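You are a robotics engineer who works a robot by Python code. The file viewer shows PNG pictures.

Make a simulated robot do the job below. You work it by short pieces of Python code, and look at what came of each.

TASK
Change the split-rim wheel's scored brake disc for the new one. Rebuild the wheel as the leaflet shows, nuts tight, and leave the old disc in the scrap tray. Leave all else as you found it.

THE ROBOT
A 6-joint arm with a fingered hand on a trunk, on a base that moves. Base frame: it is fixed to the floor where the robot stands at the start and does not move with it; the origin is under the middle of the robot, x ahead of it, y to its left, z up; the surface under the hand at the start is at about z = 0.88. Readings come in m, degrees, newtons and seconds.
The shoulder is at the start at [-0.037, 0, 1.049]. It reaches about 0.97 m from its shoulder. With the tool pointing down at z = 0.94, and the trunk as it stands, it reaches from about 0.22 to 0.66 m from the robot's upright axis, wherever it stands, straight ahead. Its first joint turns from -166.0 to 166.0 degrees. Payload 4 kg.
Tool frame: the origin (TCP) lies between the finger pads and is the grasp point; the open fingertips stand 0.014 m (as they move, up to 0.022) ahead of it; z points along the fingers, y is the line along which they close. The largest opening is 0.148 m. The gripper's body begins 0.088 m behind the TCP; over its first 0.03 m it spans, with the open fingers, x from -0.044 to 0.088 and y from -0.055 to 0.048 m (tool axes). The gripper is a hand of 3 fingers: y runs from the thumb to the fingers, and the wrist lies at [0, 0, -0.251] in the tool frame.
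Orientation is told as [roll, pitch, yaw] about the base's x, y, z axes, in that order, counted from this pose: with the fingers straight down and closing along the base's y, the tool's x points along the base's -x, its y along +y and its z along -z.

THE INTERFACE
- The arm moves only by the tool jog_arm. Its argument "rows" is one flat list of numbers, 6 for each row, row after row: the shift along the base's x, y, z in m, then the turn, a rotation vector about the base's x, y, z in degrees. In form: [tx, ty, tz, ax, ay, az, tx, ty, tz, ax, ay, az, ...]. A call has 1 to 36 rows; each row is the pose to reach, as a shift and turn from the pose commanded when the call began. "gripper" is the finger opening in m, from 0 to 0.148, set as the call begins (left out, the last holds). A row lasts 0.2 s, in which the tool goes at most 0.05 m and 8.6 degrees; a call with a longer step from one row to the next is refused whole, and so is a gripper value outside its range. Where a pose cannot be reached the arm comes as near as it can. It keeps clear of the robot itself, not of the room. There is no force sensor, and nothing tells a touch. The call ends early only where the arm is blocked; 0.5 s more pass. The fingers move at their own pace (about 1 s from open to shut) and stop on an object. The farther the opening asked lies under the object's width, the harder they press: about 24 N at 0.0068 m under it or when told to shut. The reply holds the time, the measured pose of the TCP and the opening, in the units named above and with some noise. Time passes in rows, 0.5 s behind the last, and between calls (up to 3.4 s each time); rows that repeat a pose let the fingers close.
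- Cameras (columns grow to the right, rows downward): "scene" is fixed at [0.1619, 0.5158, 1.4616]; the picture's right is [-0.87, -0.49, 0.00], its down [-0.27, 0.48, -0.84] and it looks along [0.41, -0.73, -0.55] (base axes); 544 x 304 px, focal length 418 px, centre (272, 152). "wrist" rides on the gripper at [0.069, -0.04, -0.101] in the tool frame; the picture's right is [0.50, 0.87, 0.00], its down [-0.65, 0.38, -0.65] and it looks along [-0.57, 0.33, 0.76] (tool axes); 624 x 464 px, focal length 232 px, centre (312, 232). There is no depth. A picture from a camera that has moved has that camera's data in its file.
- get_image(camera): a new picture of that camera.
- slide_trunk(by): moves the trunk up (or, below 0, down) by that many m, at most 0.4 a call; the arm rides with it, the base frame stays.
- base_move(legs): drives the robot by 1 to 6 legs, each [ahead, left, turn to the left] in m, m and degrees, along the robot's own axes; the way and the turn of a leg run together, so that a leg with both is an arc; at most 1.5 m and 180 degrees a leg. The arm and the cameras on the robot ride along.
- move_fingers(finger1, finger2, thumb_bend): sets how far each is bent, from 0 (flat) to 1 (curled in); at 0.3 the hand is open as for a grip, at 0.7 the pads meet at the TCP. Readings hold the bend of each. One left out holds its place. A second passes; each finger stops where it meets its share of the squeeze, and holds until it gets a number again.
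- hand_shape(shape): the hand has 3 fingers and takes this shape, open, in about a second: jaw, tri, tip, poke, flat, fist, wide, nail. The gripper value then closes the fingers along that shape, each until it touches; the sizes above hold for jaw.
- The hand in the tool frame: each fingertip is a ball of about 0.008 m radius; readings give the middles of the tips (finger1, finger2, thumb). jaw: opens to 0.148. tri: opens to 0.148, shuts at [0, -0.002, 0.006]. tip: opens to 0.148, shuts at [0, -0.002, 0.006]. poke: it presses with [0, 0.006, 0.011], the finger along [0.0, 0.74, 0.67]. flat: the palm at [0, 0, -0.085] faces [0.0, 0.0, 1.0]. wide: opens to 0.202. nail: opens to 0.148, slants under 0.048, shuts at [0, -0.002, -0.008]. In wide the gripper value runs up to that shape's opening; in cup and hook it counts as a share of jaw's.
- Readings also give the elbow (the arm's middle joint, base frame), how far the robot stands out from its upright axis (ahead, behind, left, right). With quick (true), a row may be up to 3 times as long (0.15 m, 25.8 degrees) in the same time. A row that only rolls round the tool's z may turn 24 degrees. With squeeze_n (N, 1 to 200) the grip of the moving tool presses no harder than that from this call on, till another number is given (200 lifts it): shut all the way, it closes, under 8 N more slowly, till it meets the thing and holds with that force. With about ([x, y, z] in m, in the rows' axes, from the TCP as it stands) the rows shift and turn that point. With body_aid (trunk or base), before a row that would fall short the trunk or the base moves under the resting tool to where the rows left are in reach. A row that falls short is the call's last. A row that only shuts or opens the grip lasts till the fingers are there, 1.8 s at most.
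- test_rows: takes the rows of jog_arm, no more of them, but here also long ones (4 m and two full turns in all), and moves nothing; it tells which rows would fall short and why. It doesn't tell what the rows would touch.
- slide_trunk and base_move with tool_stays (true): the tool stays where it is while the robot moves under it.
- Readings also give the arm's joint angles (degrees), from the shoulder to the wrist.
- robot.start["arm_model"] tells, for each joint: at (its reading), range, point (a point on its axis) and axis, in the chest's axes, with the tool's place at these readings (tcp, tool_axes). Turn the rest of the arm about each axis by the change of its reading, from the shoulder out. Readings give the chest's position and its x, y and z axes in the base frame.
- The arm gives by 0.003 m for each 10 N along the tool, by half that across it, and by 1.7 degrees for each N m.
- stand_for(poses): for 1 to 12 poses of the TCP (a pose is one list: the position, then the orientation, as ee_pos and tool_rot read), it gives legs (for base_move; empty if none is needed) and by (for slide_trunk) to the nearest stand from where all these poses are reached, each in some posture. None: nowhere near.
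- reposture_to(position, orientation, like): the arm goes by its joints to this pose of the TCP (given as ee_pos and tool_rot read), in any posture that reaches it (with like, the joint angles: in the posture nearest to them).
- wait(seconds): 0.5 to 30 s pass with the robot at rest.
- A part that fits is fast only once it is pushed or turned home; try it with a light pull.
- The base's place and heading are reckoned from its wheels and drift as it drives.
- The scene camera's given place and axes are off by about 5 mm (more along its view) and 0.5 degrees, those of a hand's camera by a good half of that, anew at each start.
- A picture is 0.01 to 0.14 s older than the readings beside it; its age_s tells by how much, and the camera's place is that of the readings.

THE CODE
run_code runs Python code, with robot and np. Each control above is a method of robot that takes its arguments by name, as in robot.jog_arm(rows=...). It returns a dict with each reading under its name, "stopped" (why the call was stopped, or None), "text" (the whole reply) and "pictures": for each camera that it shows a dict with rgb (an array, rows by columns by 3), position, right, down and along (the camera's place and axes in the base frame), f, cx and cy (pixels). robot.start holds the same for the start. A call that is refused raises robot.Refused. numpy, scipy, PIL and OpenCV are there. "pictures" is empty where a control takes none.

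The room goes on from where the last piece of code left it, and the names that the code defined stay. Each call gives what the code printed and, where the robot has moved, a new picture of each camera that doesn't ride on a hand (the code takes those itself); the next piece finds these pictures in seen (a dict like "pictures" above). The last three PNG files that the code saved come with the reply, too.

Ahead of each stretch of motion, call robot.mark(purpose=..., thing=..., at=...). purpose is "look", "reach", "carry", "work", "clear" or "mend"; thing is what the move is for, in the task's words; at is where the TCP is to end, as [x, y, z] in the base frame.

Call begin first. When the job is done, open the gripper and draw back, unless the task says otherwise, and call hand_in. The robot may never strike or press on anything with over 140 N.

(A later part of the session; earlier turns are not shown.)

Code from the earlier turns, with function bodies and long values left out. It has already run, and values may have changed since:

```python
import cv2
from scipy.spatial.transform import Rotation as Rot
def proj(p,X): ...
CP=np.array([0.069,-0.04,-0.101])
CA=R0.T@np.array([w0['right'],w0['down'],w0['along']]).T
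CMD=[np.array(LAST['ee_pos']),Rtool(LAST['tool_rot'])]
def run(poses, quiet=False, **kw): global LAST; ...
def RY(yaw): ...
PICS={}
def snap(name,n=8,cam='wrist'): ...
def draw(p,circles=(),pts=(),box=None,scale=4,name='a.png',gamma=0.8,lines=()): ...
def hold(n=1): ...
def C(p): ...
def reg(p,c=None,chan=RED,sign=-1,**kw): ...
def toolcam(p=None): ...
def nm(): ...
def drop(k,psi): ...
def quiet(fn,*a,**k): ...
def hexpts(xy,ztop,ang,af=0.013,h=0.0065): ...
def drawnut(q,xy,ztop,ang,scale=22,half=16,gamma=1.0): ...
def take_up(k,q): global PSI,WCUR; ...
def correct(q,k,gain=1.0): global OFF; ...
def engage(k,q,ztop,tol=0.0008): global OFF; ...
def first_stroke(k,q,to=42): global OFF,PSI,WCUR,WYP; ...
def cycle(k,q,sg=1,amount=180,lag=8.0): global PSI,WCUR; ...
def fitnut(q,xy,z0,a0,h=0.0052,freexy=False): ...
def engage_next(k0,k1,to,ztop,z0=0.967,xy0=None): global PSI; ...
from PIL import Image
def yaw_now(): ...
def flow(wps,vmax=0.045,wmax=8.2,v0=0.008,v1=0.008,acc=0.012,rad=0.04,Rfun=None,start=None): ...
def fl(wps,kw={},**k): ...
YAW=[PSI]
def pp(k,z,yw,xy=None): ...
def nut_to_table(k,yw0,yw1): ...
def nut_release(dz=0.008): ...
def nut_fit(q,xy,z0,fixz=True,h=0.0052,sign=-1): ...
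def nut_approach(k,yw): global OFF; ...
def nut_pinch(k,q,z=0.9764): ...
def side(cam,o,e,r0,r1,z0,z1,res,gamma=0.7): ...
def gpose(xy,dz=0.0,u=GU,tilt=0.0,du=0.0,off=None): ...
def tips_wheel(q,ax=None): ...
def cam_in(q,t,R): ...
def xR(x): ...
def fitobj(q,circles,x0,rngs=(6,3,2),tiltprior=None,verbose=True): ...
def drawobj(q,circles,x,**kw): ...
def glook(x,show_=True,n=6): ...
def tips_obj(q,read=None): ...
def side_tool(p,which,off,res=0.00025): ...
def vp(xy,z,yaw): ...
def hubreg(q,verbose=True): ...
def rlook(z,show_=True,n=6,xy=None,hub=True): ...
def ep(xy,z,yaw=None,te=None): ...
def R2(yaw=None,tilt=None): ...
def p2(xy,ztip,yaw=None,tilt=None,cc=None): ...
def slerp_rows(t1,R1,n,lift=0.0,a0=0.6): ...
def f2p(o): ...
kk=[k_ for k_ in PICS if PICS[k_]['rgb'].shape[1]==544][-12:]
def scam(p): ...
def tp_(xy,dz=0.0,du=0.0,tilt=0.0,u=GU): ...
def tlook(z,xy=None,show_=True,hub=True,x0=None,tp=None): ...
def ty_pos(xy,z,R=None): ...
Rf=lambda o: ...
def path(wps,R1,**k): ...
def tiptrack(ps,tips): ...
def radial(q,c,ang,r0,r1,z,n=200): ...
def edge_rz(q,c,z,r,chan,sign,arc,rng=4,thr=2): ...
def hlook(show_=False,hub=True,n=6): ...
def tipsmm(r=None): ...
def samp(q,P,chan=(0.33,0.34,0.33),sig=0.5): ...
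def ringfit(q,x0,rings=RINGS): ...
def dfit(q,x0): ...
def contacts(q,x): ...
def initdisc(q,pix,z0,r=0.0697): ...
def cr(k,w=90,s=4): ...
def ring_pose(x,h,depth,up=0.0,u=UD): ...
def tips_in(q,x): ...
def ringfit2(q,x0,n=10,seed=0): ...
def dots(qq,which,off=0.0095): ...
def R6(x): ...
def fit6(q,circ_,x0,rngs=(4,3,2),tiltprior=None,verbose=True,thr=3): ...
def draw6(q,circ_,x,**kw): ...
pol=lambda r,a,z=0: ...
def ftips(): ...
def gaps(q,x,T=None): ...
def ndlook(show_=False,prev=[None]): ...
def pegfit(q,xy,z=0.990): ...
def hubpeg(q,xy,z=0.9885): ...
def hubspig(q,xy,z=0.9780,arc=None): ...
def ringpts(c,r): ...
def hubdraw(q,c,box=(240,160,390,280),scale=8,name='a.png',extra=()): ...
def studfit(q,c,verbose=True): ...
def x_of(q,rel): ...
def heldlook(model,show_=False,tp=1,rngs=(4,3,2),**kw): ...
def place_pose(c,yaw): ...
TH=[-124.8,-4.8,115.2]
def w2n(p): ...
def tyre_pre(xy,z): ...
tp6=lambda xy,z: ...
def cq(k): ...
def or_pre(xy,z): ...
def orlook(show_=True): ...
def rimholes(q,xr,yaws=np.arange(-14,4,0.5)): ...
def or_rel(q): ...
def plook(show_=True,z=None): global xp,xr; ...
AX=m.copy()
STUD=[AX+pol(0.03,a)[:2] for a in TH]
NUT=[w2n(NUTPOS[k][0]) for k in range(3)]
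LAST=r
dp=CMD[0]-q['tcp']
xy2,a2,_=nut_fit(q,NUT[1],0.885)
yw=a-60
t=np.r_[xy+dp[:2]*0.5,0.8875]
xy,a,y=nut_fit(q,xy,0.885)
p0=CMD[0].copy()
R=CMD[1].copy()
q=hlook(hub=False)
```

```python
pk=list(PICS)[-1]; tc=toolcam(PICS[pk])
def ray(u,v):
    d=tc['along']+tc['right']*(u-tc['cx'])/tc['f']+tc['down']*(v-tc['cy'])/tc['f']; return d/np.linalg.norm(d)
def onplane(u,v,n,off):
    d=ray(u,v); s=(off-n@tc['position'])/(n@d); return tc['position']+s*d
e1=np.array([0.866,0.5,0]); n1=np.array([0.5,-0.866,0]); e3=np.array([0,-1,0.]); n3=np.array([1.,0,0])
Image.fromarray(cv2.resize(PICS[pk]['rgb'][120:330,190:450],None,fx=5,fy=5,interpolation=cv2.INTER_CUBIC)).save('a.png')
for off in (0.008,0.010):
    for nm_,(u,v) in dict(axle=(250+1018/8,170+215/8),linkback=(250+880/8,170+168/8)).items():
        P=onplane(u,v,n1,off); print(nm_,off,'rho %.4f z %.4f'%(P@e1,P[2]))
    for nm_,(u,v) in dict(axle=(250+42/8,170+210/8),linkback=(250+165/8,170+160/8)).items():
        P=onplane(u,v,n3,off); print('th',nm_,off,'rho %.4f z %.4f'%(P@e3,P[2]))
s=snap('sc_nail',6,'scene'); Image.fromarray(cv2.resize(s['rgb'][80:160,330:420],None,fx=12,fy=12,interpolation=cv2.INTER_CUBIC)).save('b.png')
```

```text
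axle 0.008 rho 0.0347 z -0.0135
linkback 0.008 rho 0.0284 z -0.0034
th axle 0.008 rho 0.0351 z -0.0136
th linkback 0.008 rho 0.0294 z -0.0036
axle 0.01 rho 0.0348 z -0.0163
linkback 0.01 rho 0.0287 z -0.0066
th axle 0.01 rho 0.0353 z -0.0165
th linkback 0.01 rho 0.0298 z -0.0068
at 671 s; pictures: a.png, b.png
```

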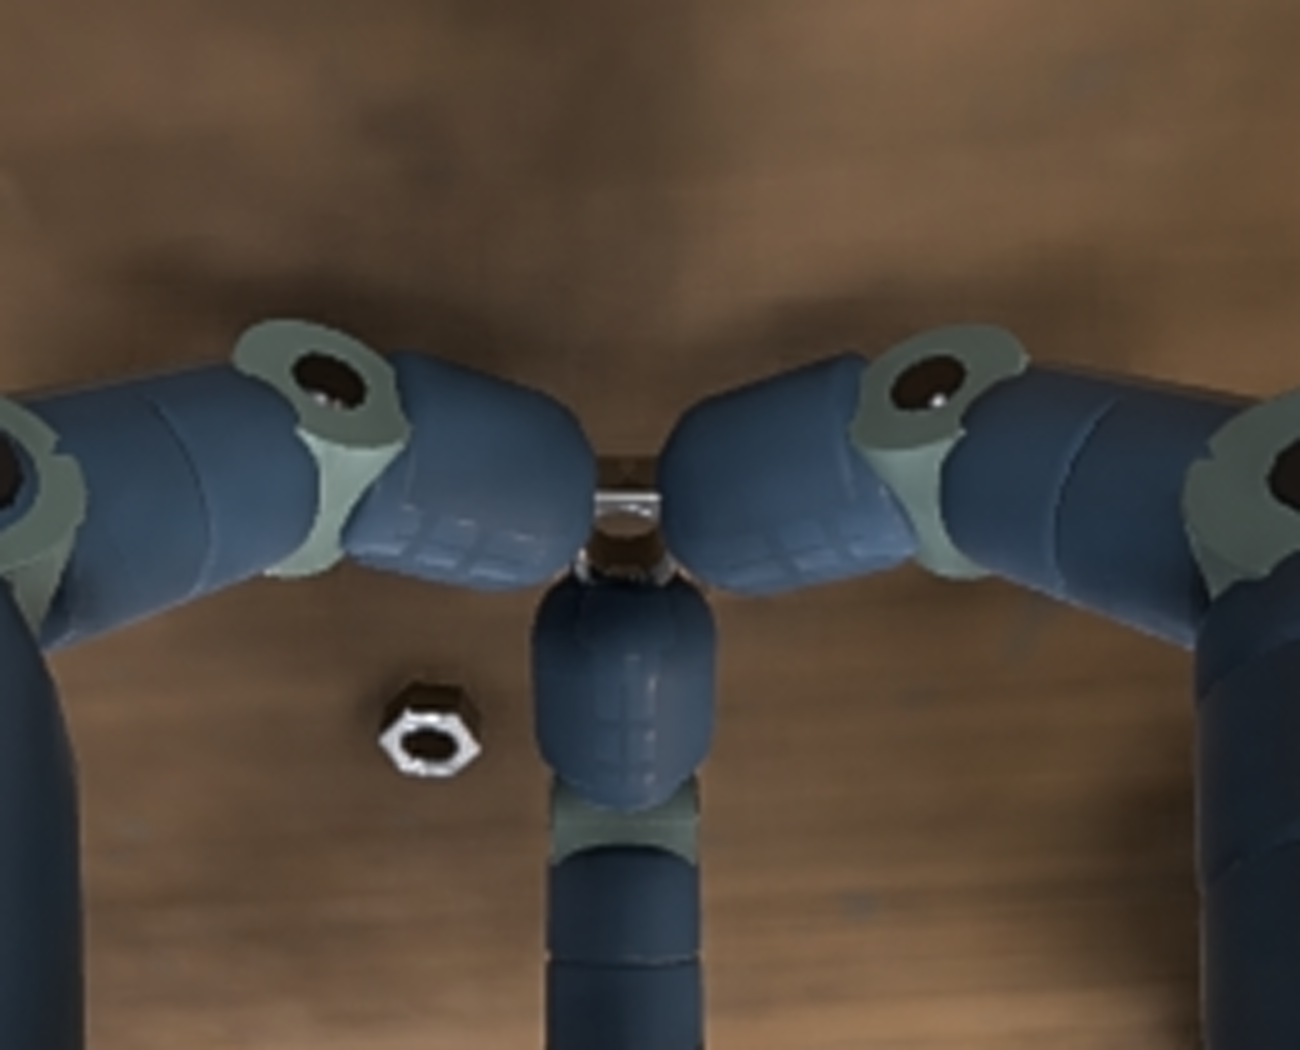

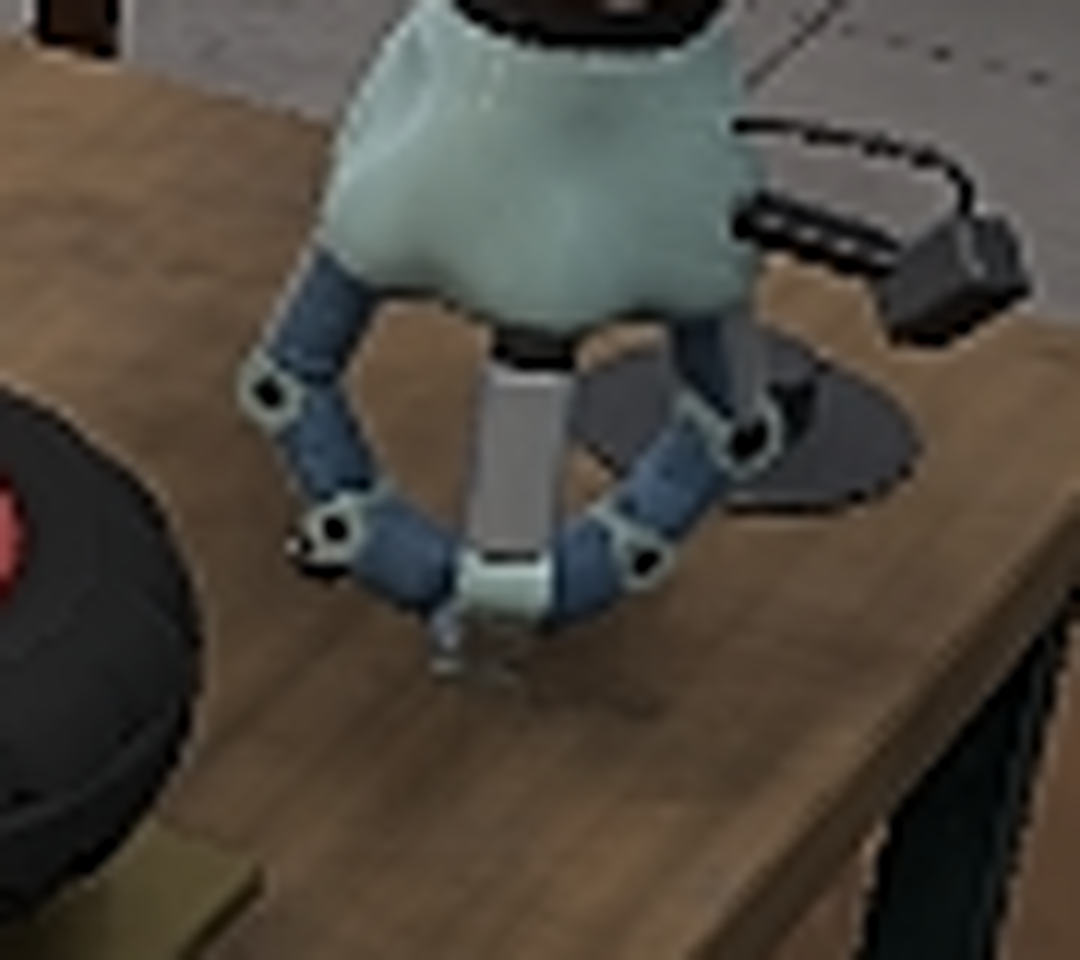

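```python
NH=np.array([0.0001,-0.0003,-0.0014])   # the nut's lower face in the hand
def nutR(k,psi,tilt=10):
    a=np.radians(TH[k]); return Rot.from_rotvec(np.radians(tilt)*np.array([np.sin(a),-np.cos(a),0])).as_matrix()@RY(psi)
def nutpose(k,z,psi,tilt=10,off=np.zeros(3)):
    R=nutR(k,psi,tilt); return np.r_[STUD[k],z]-R@NH+off,R
def nlook(k,show_=True):
    p=snap(nm(),6); q=reg(p); c=q['tcp']+q['R']@NH; q['c']=c; q['e']=c[:2]-STUD[k]
    print('  nut-stud mm',np.round(q['e']*1000,2),'bottom z %.4f'%c[2],'cmd-true',np.round((CMD[0]-q['tcp'])*1000,1),'rot dev',np.round(Rot.from_matrix(q['R']@CMD[1].T).as_rotvec(degrees=True),1),tipsmm())
    if show_:
        box=(230,130,400,290); sc=6.5; im=draw(q,box=box,scale=sc,name=None)
        P=[]
        for s in STUD: P+=ringpts(np.r_[s,0.977],0.0028)
        P+=ringpts(np.r_[AX,0.9885],0.0043)
        for u in (proj(q,np.array(P))-box[:2])*sc: cv2.circle(im,tuple(np.round(u).astype(int)),1,(0,255,0),-1)
        Image.fromarray(im).save('a.png')
    return q
k=1; psi=TH[k]-30
t,R=nutpose(k,0.984,psi); p0=CMD[0].copy()
ps=path([(np.r_[p0[:2]+[0.005,0.01],1.02],0.2),(np.r_[t[:2],1.025],0.9),(t,1.0,0.015)],R,v0=0.012,v1=0.004,acc=0.009,rad=0.04)
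print(len(ps),[np.round(p[0],3).tolist() for p in ps])
r=run(ps,quiet=True)
q=nlook(k)
```

```text
13 [[0.41, -0.431, 0.915], [0.411, -0.429, 0.939], [0.412, -0.426, 0.972], [0.419, -0.415, 1.01], [0.444, -0.383, 1.021], [0.47, -0.348, 1.022], [0.496, -0.315, 1.023], [0.517, -0.287, 1.024], [0.533, -0.266, 1.025], [0.543, -0.253, 1.019], [0.545, -0.25, 1.005], [0.545, -0.25, 0.991], [0.545, -0.25, 0.983]]
   err mm [-0.7  1.8 -0.4] deg [ 0.1  0.5 -0.2] w 0.0112
reg shift mm [ 0.66  0.1  -0.3 ] tcp [ 0.5456 -0.2487  0.9822] n 55 res 0.13
  nut-stud mm [0.53 1.45] bottom z 0.9836 cmd-true [-0.5 -1.4  0.4] rot dev [ 0.1  0.4 -0.1] [[10.7, 5.9, -9.3], [-10.6, 5.7, -9.3], [0.7, -12.4, -9.0]]
at 674 s; pictures: scene, a.png
```

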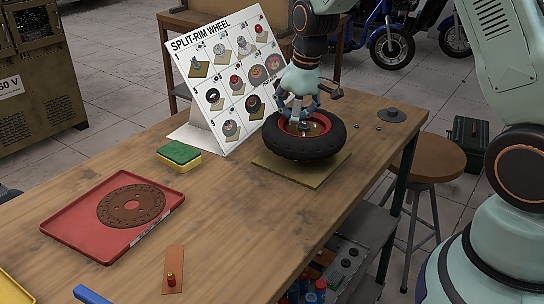

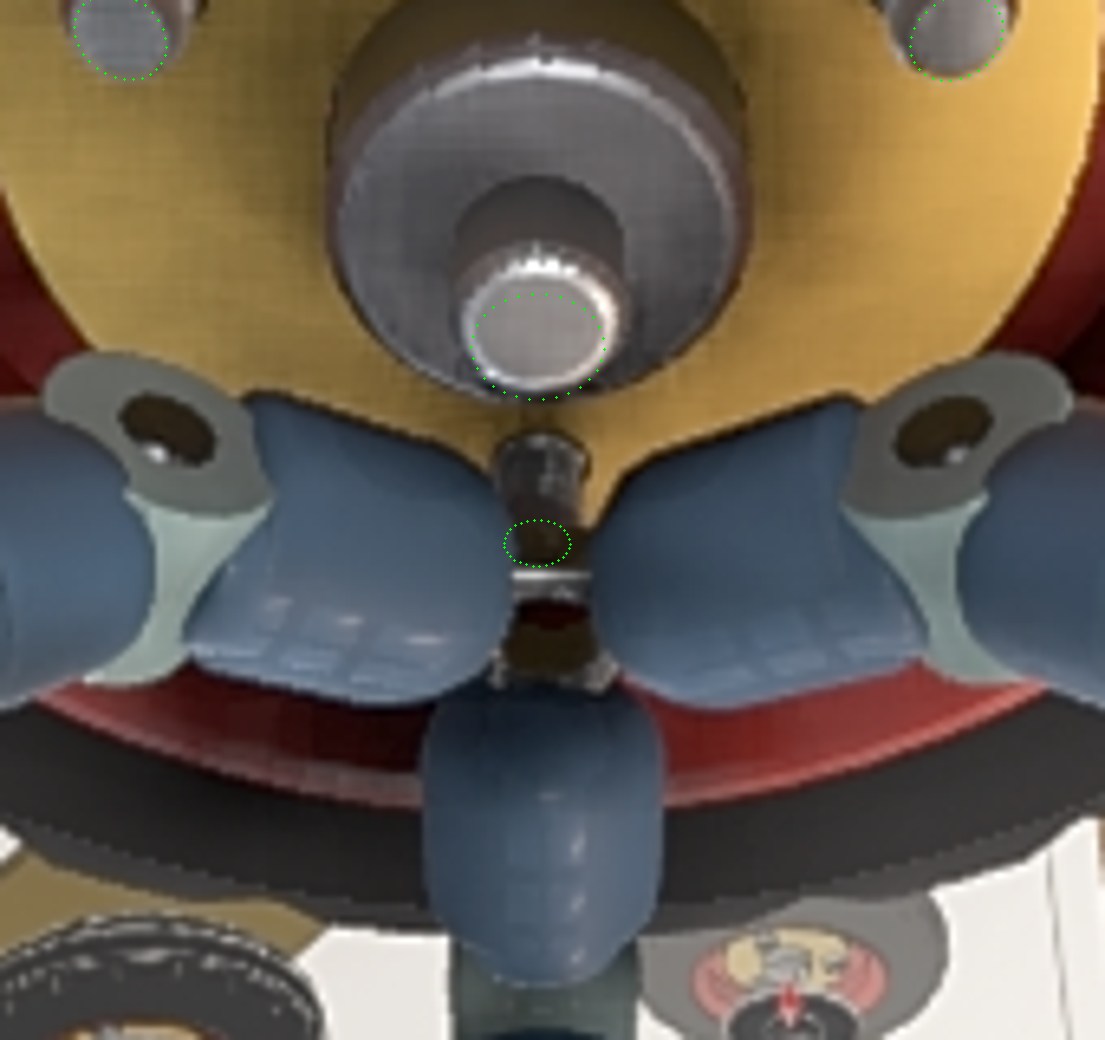

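```python
off=np.array([-0.0005,-0.0011,0.0004])
r=run([nutpose(k,0.981,psi,off=off),nutpose(k,0.978,psi,off=off)],quiet=True)
q=nlook(k)
```

```text
err mm [1.1 0.3 1.2] deg [ 0.   0.4 -0.1] w 0.0112
reg shift mm [0.06 0.51 0.29] tcp [ 0.5456 -0.2509  0.9779] n 54 res 0.15
  nut-stud mm [ 0.49 -0.74] bottom z 0.9793 cmd-true [-1.  -0.4 -0.9] rot dev [ 0.   0.4 -0. ] [[10.7, 5.9, -9.3], [-10.6, 5.7, -9.3], [0.7, -12.4, -9.0]]
at 675 s; pictures: scene, a.png
```

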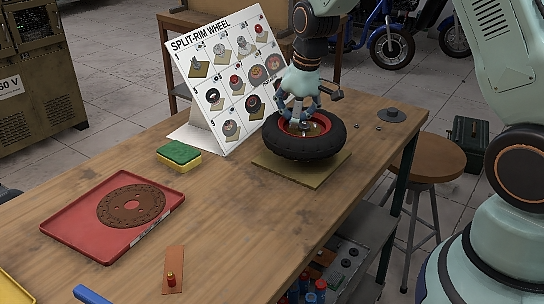

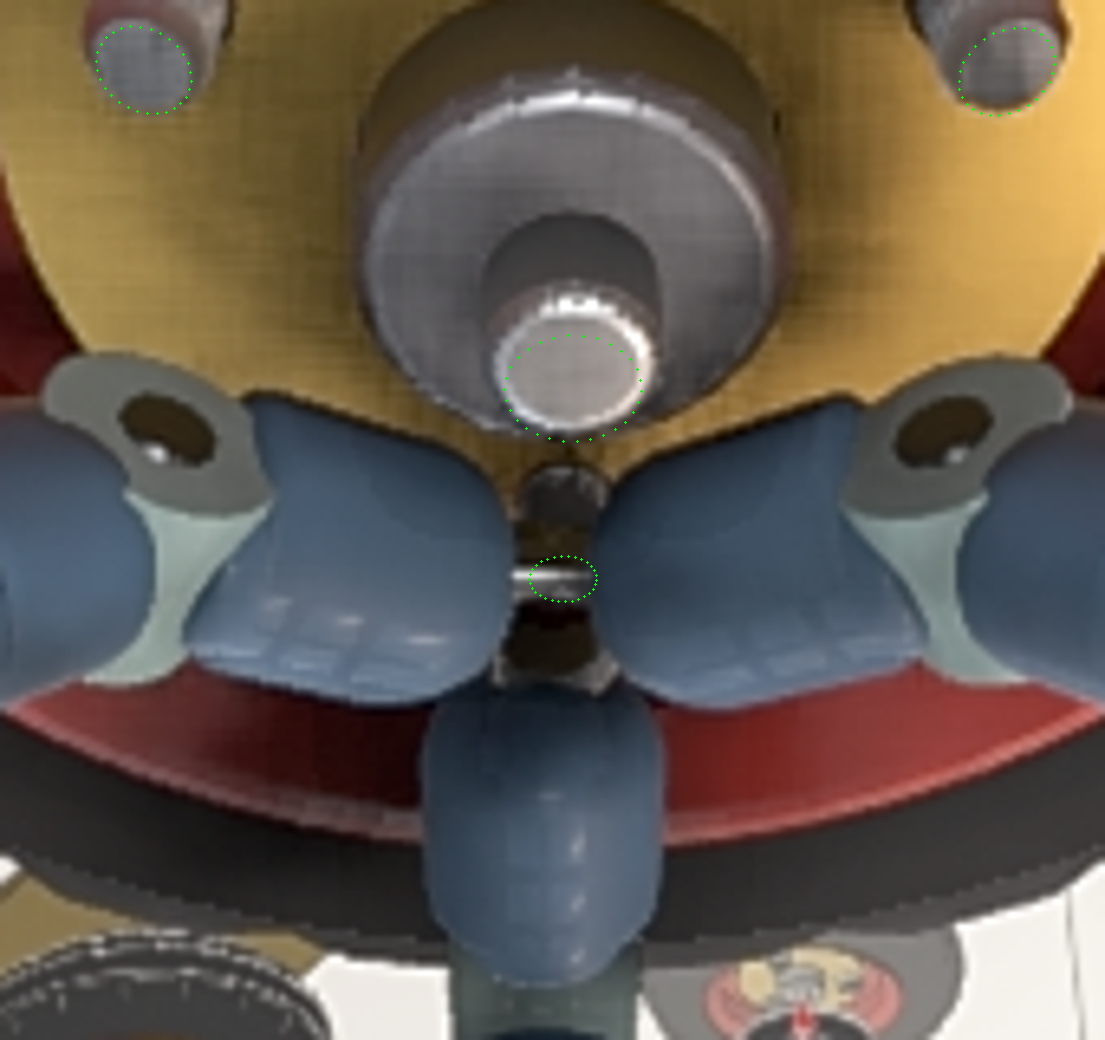

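```python
off=np.array([-0.0009,-0.0006,-0.0002])
r=run([nutpose(k,0.977,psi,off=off),nutpose(k,0.9745,psi,off=off)],quiet=True)
q=nlook(k)
```

```text
err mm [-0.7  0.7  0.5] deg [ 0.   0.4 -0.1] w 0.0112
reg shift mm [ 1.3  -0.16 -0.05] tcp [ 0.5455 -0.2508  0.9744] n 54 res 0.15
  nut-stud mm [ 0.4  -0.61] bottom z 0.9758 cmd-true [-1.3  0.  -1.5] rot dev [ 0.1  0.3 -0.1] [[10.7, 5.9, -9.3], [-10.6, 5.7, -9.3], [0.7, -12.4, -9.0]]
at 676 s; pictures: scene, a.png
```

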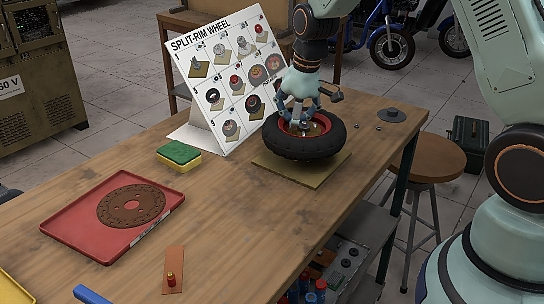

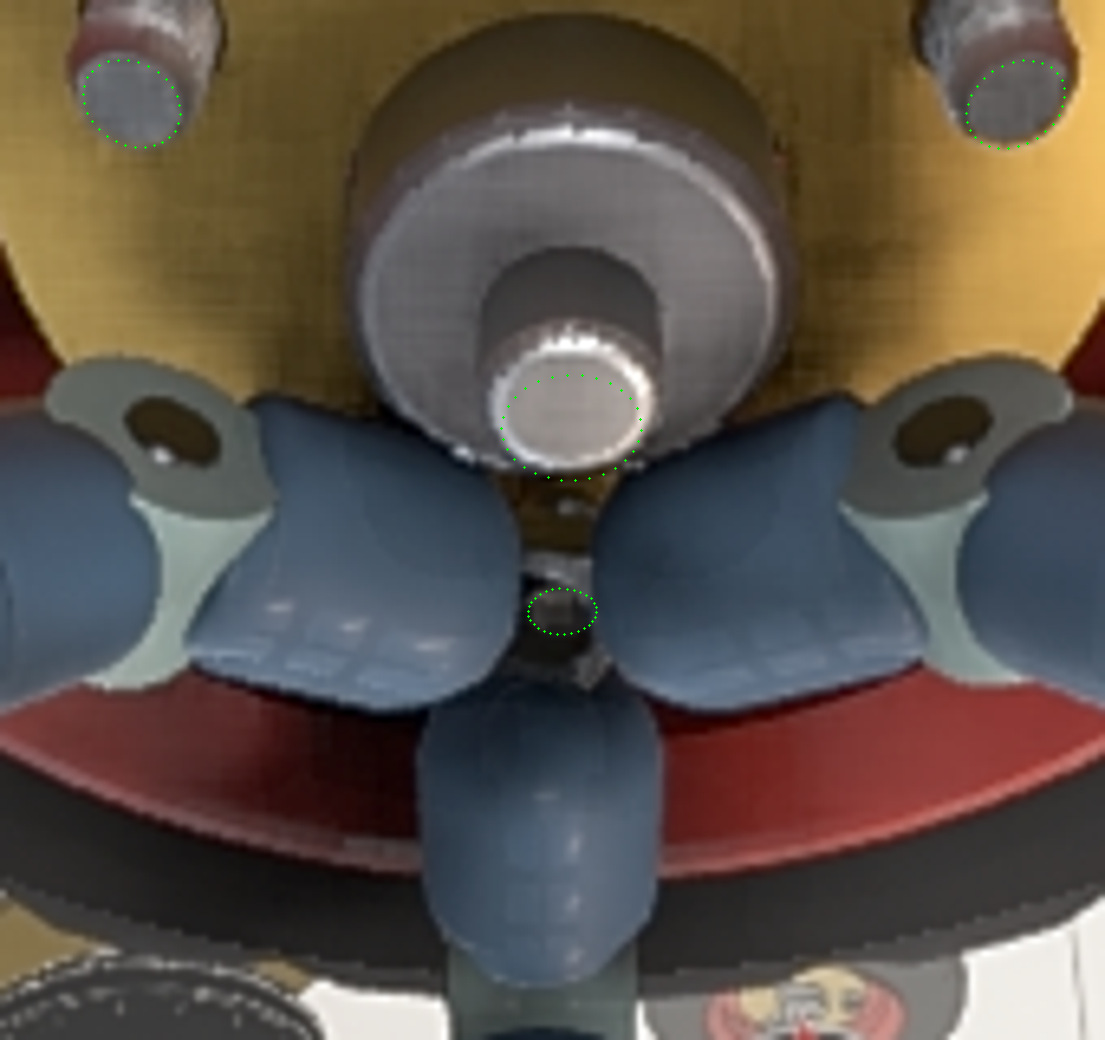

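```python
p=snap(nm(),16); q=reg(p)
box=(285,190,345,250); sc=16
im=cv2.resize(p['rgb'][box[1]:box[3],box[0]:box[2]],None,fx=sc,fy=sc,interpolation=cv2.INTER_CUBIC)
im=(255*(im/255.)**0.55).astype(np.uint8)
P=ringpts(np.r_[STUD[k],0.977],0.0028)
for u in (proj(q,np.array(P))-box[:2])*sc: cv2.circle(im,tuple(np.round(u).astype(int)),2,(0,255,0),-1)
for z,col in ((0.977,(255,0,0)),(0.981,(0,0,255))):
    H=hexpts(STUD[k],z,psi%60,h=0.0052)[:6]
    for u in (proj(q,H)-box[:2])*sc: cv2.circle(im,tuple(np.round(u).astype(int)),4,col,-1)
Image.fromarray(im).save('a.png')
```

```text
reg shift mm [ 1.3  -0.17 -0.05] tcp [ 0.5455 -0.2508  0.9744] n 54 res 0.16
at 676 s; pictures: a.png
```

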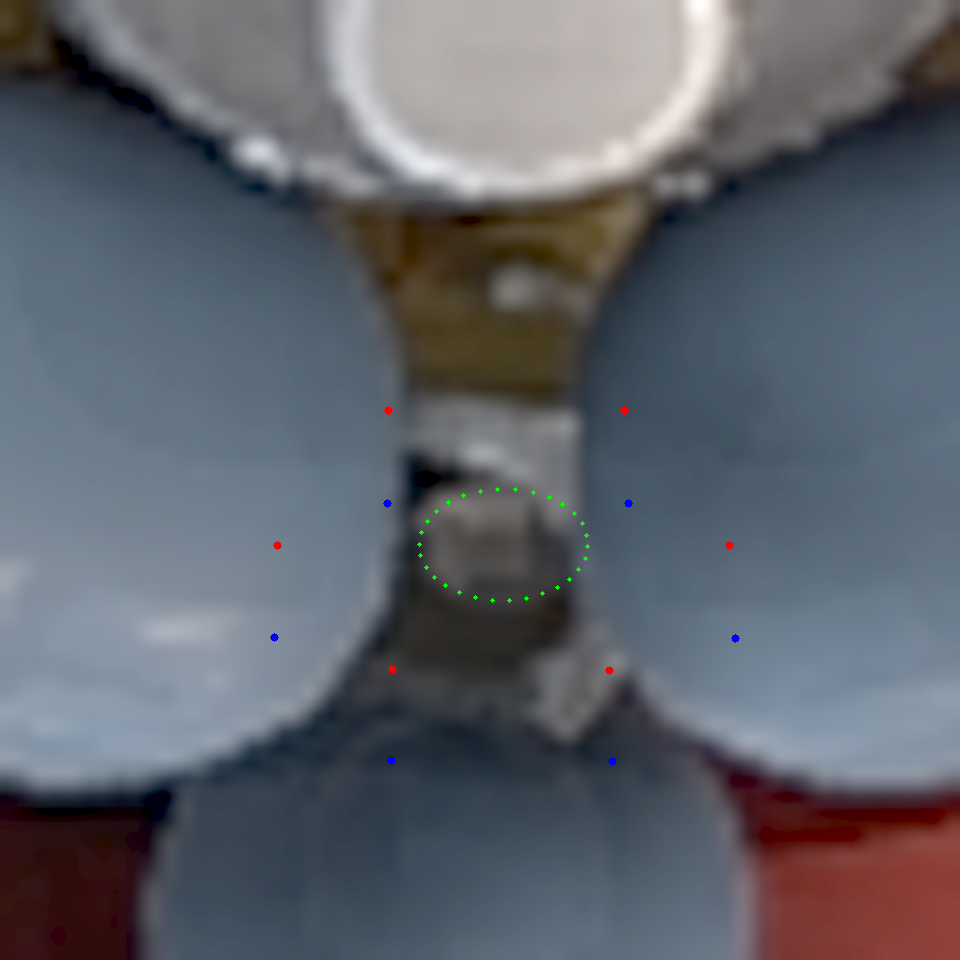

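```python
def nzoom(k,name='a.png'):
    p=snap(nm(),12); q=reg(p); c=q['tcp']+q['R']@NH; q['c']=c; q['e']=c[:2]-STUD[k]
    print('  nut-stud mm',np.round(q['e']*1000,2),'bottom z %.4f'%c[2],'cmd-true',np.round((CMD[0]-q['tcp'])*1000,1),tipsmm())
    box=(280,180,350,250); sc=14
    im=cv2.resize(p['rgb'][box[1]:box[3],box[0]:box[2]],None,fx=sc,fy=sc,interpolation=cv2.INTER_CUBIC)
    im=(255*(im/255.)**0.55).astype(np.uint8)
    for u in (proj(q,np.array(ringpts(np.r_[STUD[k],0.977],0.0028)))-box[:2])*sc: cv2.circle(im,tuple(np.round(u).astype(int)),2,(0,255,0),-1)
    for z,col in ((0.977,(255,0,0)),(0.981,(0,0,255))):
        H=hexpts(STUD[k],z,(TH[k]-30)%60,h=0.0052)[:6]
        for u in (proj(q,H)-box[:2])*sc: cv2.circle(im,tuple(np.round(u).astype(int)),4,col,-1)
    Image.fromarray(im).save(name); return q
off=off+[0.0011,0.0011,0]
r=run([nutpose(k,0.9745,psi,off=off)],quiet=True)
q=nzoom(k)
```

```text
err mm [-1.3 -0.3  0.6] deg [ 0.   0.4 -0.2] w 0.0102
Traceback (most recent call last):
  File "code25", line 6, in reg
    q=C(p); x,E=fitc([q],c[:3],c[3],chan,sign,fixr=True,verbose=False,**kw); d=c[:3]-x[:3]
                ~~~~^^^^^^^^^^^^^^^^^^^^^^^^^^^^^^^^^^^^^^^^^^^^^^^^^^^^^^^
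  File "code13", line 28, in fitc
    E=[edges(p,x[:3],x[3],chan,sign,rng,arc=arc,thr=thr) for p in ps]
       ~~~~~^^^^^^^^^^^^^^^^^^^^^^^^^^^^^^^^^^^^^^^^^^^^
  File "code13", line 8, in edges
    uv=proj(p,circ(c,r,th)); uv2=proj(p,circ(c,r,th+1e-3)); t=uv2-uv; t/=np.linalg.norm(t,axis=1)[:,None]
  File "code2", line 10, in proj
    X=np.asarray(X,float); d=X-np.array(p['position'])
                             ~^~~~~~~~~~~~~~~~~~~~~~~~
ValueError: operands could not be broadcast together with shapes (90,3) (3,3)
at 677 s; pictures: scene
```

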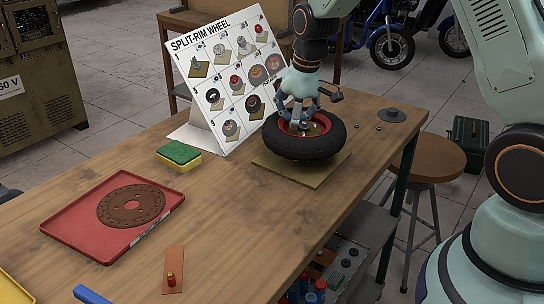

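```python
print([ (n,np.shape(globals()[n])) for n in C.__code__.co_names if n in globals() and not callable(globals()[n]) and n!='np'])
```

```text
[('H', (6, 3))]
at 677 s; pictures: none, as the robot has not moved
```

```python
A_=np.stack([tc['right'],tc['down'],tc['along']],1)
H=np.r_[tc['position']-CP,Rot.from_matrix(A_@np.linalg.inv(CA)).as_rotvec(degrees=True)]; H_SAVE=H.copy(); print(H)
print(np.abs(toolcam()['along']-tc['along']).max())
# which short globals do my helpers rely on?
import types
used=set()
def names(co):
    s=set(co.co_names)
    for c_ in co.co_consts:
        if isinstance(c_,types.CodeType): s|=names(c_)
    return s
for n_,f_ in list(globals().items()):
    if isinstance(f_,types.FunctionType) and f_.__globals__ is globals(): used|=names(f_.__code__)
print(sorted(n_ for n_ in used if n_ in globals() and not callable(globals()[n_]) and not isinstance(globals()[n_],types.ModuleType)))
q=nzoom(k)
```

```text
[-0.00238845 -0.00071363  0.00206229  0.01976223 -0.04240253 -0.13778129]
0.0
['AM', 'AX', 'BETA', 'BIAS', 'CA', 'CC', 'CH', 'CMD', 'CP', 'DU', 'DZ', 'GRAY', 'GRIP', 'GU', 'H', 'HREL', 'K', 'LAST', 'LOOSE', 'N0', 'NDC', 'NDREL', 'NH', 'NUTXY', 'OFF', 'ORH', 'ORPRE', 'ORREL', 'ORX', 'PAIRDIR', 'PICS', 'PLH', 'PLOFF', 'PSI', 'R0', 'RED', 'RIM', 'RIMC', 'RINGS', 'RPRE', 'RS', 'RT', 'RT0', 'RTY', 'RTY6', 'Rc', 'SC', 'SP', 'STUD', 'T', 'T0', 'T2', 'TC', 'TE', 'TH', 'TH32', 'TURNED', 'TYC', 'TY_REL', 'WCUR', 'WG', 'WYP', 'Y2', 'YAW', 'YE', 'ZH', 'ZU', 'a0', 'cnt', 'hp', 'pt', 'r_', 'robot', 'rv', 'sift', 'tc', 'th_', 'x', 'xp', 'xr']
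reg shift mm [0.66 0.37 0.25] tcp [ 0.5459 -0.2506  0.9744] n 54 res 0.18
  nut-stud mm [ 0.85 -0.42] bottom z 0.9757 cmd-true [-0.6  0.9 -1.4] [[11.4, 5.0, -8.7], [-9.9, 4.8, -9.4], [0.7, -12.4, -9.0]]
at 677 s; pictures: a.png
```

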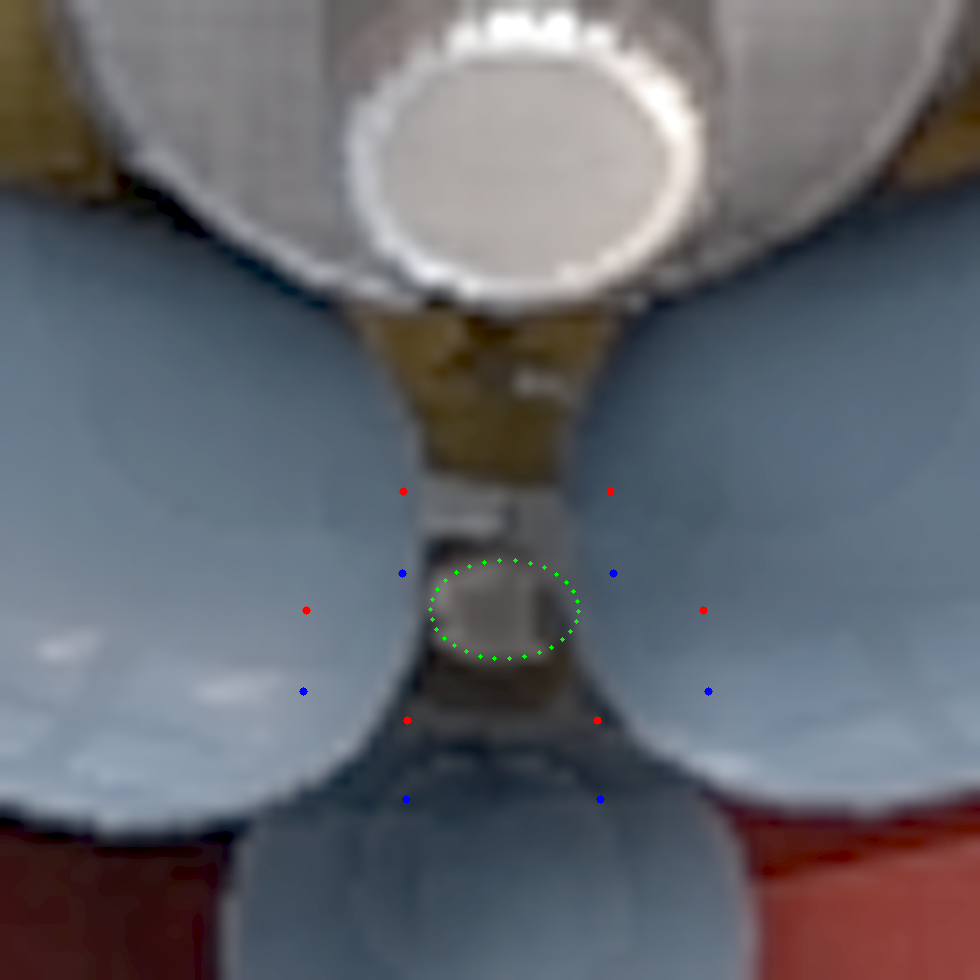

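```python
robot.mark(purpose='clear',thing='nut',at=[float(STUD[k][0]),float(STUD[k][1]),1.0])
r=run([nutpose(k,0.976,psi,off=off),nutpose(k,0.985,psi,off=off),nutpose(k,0.998,psi,off=off,tilt=5)],quiet=True,gripper=0.024)
def nutcheck(ks,box=None,name='a.png'):
    p=snap(nm(),10); q=reg(p); ims=[]
    for k_ in ks:
        u=proj(q,np.r_[STUD[k_],0.975][None])[0]; b=(int(u[0])-24,int(u[1])-24); sc=14
        if min(b)<0: continue
        im=cv2.resize(p['rgb'][b[1]:b[1]+48,b[0]:b[0]+48],None,fx=sc,fy=sc,interpolation=cv2.INTER_CUBIC)
        im=(255*(im/255.)**0.7).astype(np.uint8)
        try:
            xy_,a_,y_=nut_fit(q,STUD[k_],0.977,fixz=True); print('   off mm',np.round((xy_-STUD[k_])*1000,1))
        except Exception as e: a_=0; print('fit failed',e)
        for u in (proj(q,np.array(ringpts(np.r_[STUD[k_],0.977],0.0028)))-b)*sc: cv2.circle(im,tuple(np.round(u).astype(int)),1,(0,255,0),-1)
        for u in (proj(q,hexpts(STUD[k_],0.977,a_,h=0.0052))-b)*sc: cv2.circle(im,tuple(np.round(u).astype(int)),3,(255,0,0),-1)
        ims.append(im)
    Image.fromarray(np.hstack(ims)).save(name); return q
q=nutcheck([1])
```

```text
err mm [1.3 0.4 1.5] deg [-0.1 -0.4 -0.2] w 0.0224
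reg shift mm [0.95 0.26 0.45] tcp [ 0.5468 -0.249   0.9982] n 49 res 0.14
  nut xy [ 0.5452 -0.2504] z 0.9770 corner 24.9 af 13.5 48 0.09
   off mm [ 0.6 -0.1]
at 678 s; pictures: scene, a.png
```

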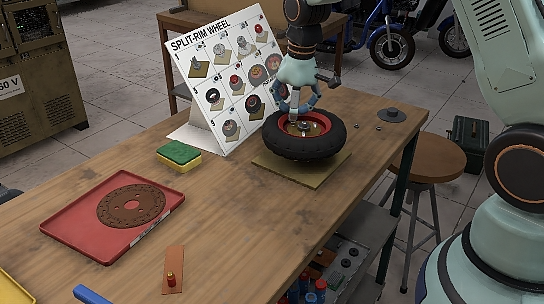

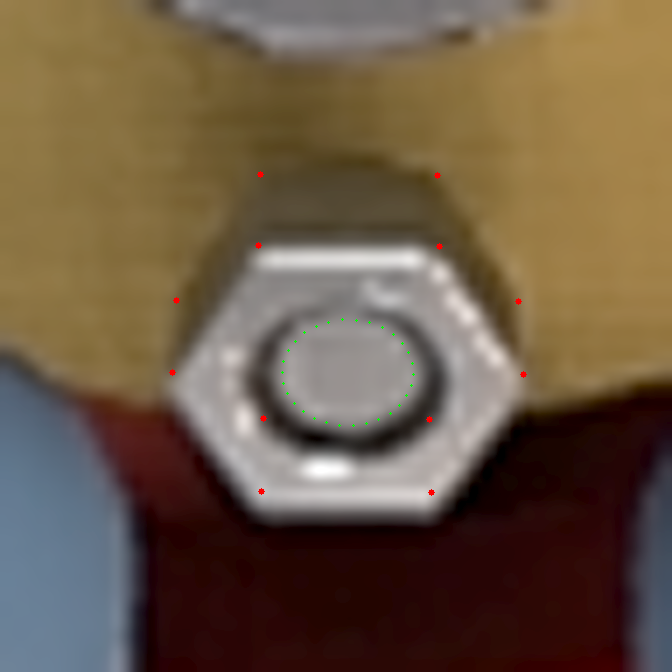

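```python
def nut_pick(j,yw):
    robot.mark(purpose='reach',thing='nut',at=[float(NUT[j][0]),float(NUT[j][1]),0.878])
    p0=CMD[0].copy(); d=NUT[j]-p0[:2]; dist=np.linalg.norm(NUT[j]-AX); u_=(NUT[j]-AX)/dist
    ps=path([(np.r_[p0[:2]+0.1*d,1.02],0.15),(np.r_[NUT[j]-0.03*u_,1.015],0.8),(np.r_[NUT[j],0.96],1.0),(np.r_[NUT[j],0.902],1.0,0.03)],RY(yw),v0=0.012,v1=0.008,rad=0.04)
    run(ps,quiet=True); YAW[0]=yw
    q=hlook(hub=False); xy,a,y=nut_fit(q,NUT[j],0.885); dp=CMD[0]-q['tcp']
    yw2=yw+((a-yw+30)%60-30); print('  in hand',np.round(q['R'].T@(np.r_[xy,0.885]-q['tcp'])*1000,1),'cmd-prior',np.round(dp*1000,1),'yaw',yw2,tipsmm())
    if np.linalg.norm(xy-NUT[j])>0.006 or abs(y[4]-13.2)>0.8: print('CHECK'); return q
    t=xy+dp[:2]*0.7; R=RY(yw2); YAW[0]=yw2
    run([(np.r_[t,z],R) for z in (0.893,0.885,0.880,0.878)],quiet=True); print('  ',tipsmm())
    q=hlook(hub=False); xy,a,y=nut_fit(q,xy,0.885); v=q['R'].T@(np.r_[xy,0.885]-q['tcp']); print('  in hand',np.round(v*1000,1))
    if np.linalg.norm(v[:2])>0.002 or v[2]>-0.0055: print('CHECK'); return q
    p0=CMD[0].copy()
    run(hold(1),quiet=True,gripper=0.0,squeeze_n=5)
    robot.mark(purpose='carry',thing='nut',at=[float(AX[0]),float(AX[1]),0.974])
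    run([(p0+[0,0,0.005],R),(p0+[0,0,0.013],R),(p0+[0,0,0.021],R)],quiet=True); print('  ',tipsmm())
    q=hlook(hub=False,n=10); return q
def handzoom(q,name='a.png'):
    box=(280,180,350,250); sc=14
    im=cv2.resize(q['rgb'][box[1]:box[3],box[0]:box[2]],None,fx=sc,fy=sc,interpolation=cv2.INTER_CUBIC)
    im=(255*(im/255.)**0.6).astype(np.uint8); tc_=toolcam()
    th=np.radians(60*np.arange(6)); ring=np.stack([np.cos(th),np.sin(th),0*th],-1)*0.0075
    for dz,col in ((0,(0,0,255)),(-0.0052,(255,0,0))):
        for u in (proj(tc_,ring+NH+[0,0,dz])-box[:2])*sc: cv2.circle(im,tuple(np.round(u).astype(int)),4,col,-1)
    for u in (proj(tc_,np.array(ringpts(NH+[0,0,-0.0052],0.0042)))-box[:2])*sc: cv2.circle(im,tuple(np.round(u).astype(int)),2,(255,0,0),-1)
    Image.fromarray(im).save(name)
kk=[k_ for k_ in PICS if PICS[k_].get('read') and abs(PICS[k_]['read']['time_s']-671)<0.7 and k_!='sc_nail']; print(kk)
handzoom(PICS[kk[-1]],'b.png')
q=nut_pick(1,9.4-60)
handzoom(q)
```

```text
Traceback (most recent call last):
  File "code306", line 27, in <module>
    kk=[k_ for k_ in PICS if PICS[k_].get('read') and abs(PICS[k_]['read']['time_s']-671)<0.7 and k_!='sc_nail']; print(kk)
                                                          ~~~~~~~~~~~~~~~~^^^^^^^^^^
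KeyError: 'time_s'
at 678 s; pictures: none, as the robot has not moved
```

```python
kk=[k_ for k_ in PICS if PICS[k_].get('read') and abs(PICS[k_]['read'].get('time_s',0)-671.3)<0.6 and k_!='sc_nail']; print(kk)
if kk: handzoom(PICS[kk[-1]],'b.png')
q=nut_pick(1,9.4-60)
handzoom(q)
```

```text
['w332']
   err mm [1.  1.  1.2] deg [ 0.1  0.1 -0.2] w 0.0235
  nut xy [ 0.459  -0.4711] z 0.8850 corner 9.8 af 13.2 48 0.1
  in hand [ 0.9 -2.  17.2] cmd-prior [-1.1 -0.5 -0.2] yaw -50.227477348721074 [[16.7, 8.9, -8.2], [-16.9, 9.6, -7.9], [-0.5, -19.5, -7.7]]
   err mm [ 0.5 -0.2  1.1] deg [-0.1 -0.1  0. ] w 0.024
   [[16.6, 9.7, -9.1], [-16.9, 9.6, -7.9], [-0.5, -19.5, -7.7]]
  nut xy [ 0.4598 -0.471 ] z 0.8850 corner 9.6 af 13.3 53 0.12
  in hand [ 0.1  0.  -5.5]
   err mm [0.5 0.2 1.6] deg [-0.1 -0.1  0. ] w 0.0102
   err mm [-2.9  0.3  0.8] deg [0. 0. 0.] w 0.0103
   [[10.4, 6.0, -9.0], [-10.4, 6.3, -9.4], [0.0, -13.5, -9.1]]
at 683 s; pictures: scene, b.png, a.png
```

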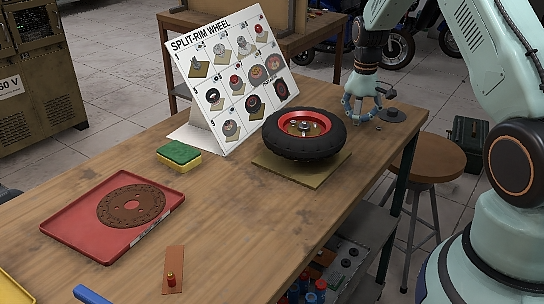

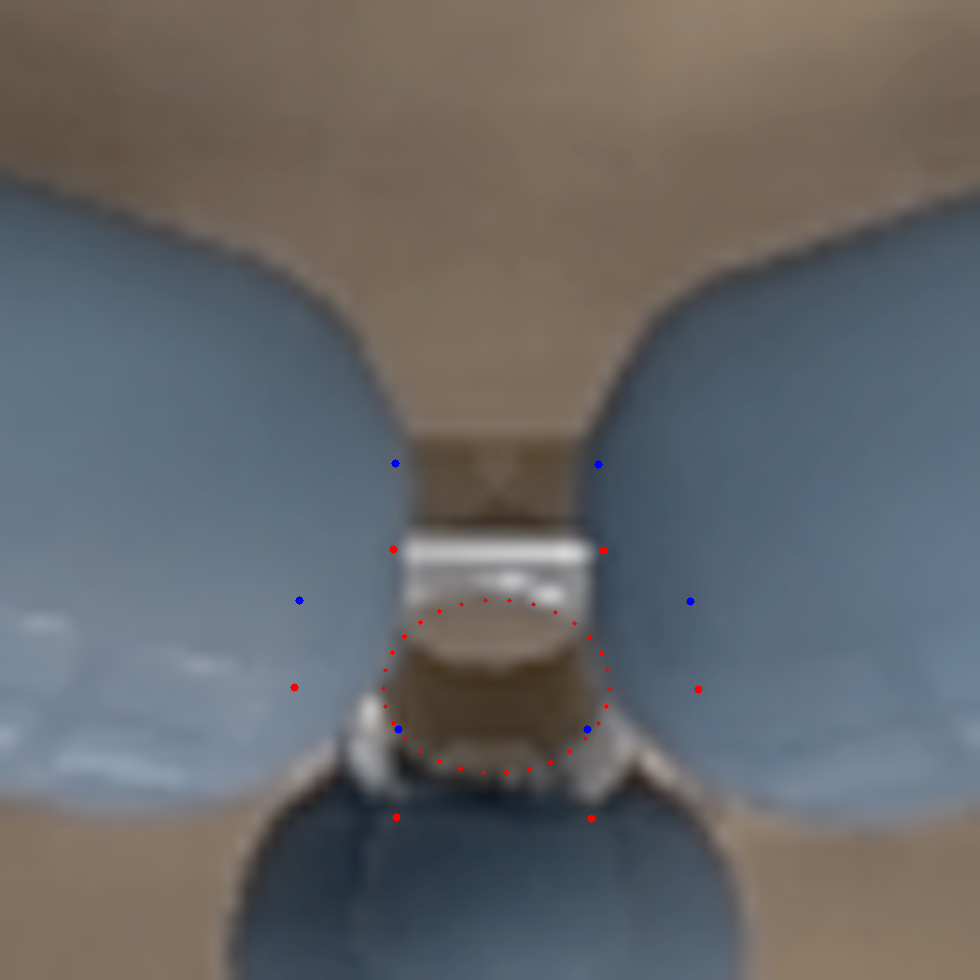

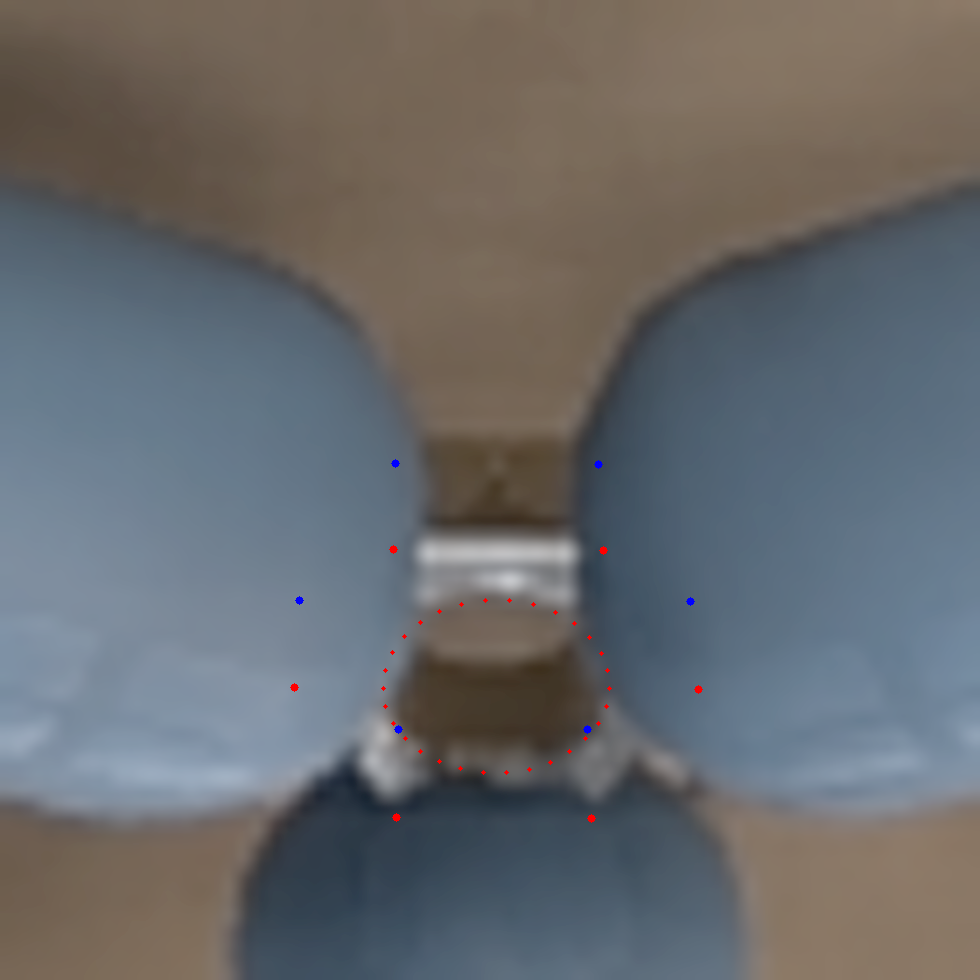

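```python
NH=np.array([0.0003,-0.0004,-0.0006])
def nut_carry(k,psi):
    t,R=nutpose(k,0.9825,psi,off=np.array([-0.0007,0,-0.0005])); p0=CMD[0].copy()
    robot.mark(purpose='carry',thing='nut',at=[float(v) for v in t-[0,0,0.007]])
    ps=path([(np.r_[p0[:2]+[0.003,0.008],1.02],0.2),(np.r_[t[:2],1.025],0.9),(t,1.0,0.015)],R,v0=0.012,v1=0.003,acc=0.009,rad=0.04)
    run(ps,quiet=True); return nlook(k)
k=0; psi=-34.8
q=nut_carry(k,psi)
```

```text
err mm [-1.5 -0.4 -0.4] deg [ 0.2 -0.  -0. ] w 0.0
reg shift mm [ 0.71  0.5  -0.07] tcp [ 0.4971 -0.2725  0.9807] n 65 res 0.15
  nut-stud mm [-0.93 -0.13] bottom z 0.9814 cmd-true [0.2 0.1 0.6] rot dev [ 0.3 -0.  -0. ] [[6.1, 3.7, -6.8], [-7.1, 3.0, -7.0], [-0.1, -7.8, -8.3]]
at 686 s; pictures: scene, a.png
```

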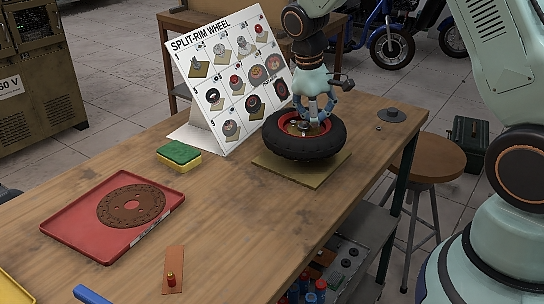

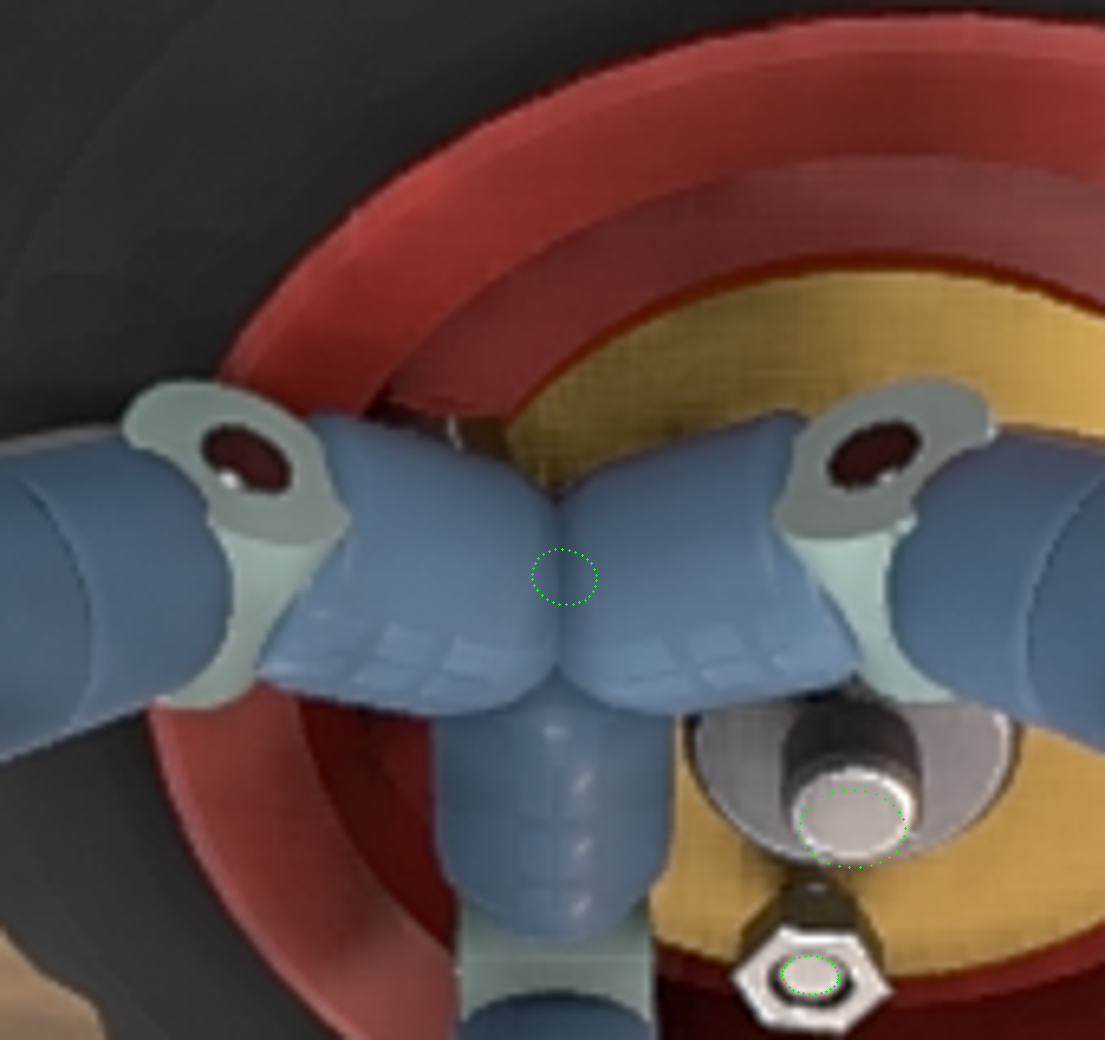

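```python
robot.mark(purpose='mend',thing='nut',at=[0.497,-0.272,1.015])
p0=CMD[0].copy()
ps=path([(p0+[-0.003,-0.005,0.03],1.0,0.015)],RY(-34.8),v0=0.008,v1=0.008)
r=run(ps,quiet=True,gripper=0.03); YAW[0]=-34.8
p=snap(nm(),10); q=reg(p)
draw(q,box=(220,90,440,290),scale=5,name='a.png');
```

```text
err mm [1.5 0.8 0.6] deg [-0.1 -0.1 -0.1] w 0.0293
reg shift mm [ 0.16  0.13 -0.15] tcp [ 0.4963 -0.2769  1.0122] n 66 res 0.18
at 687 s; pictures: scene, a.png
```

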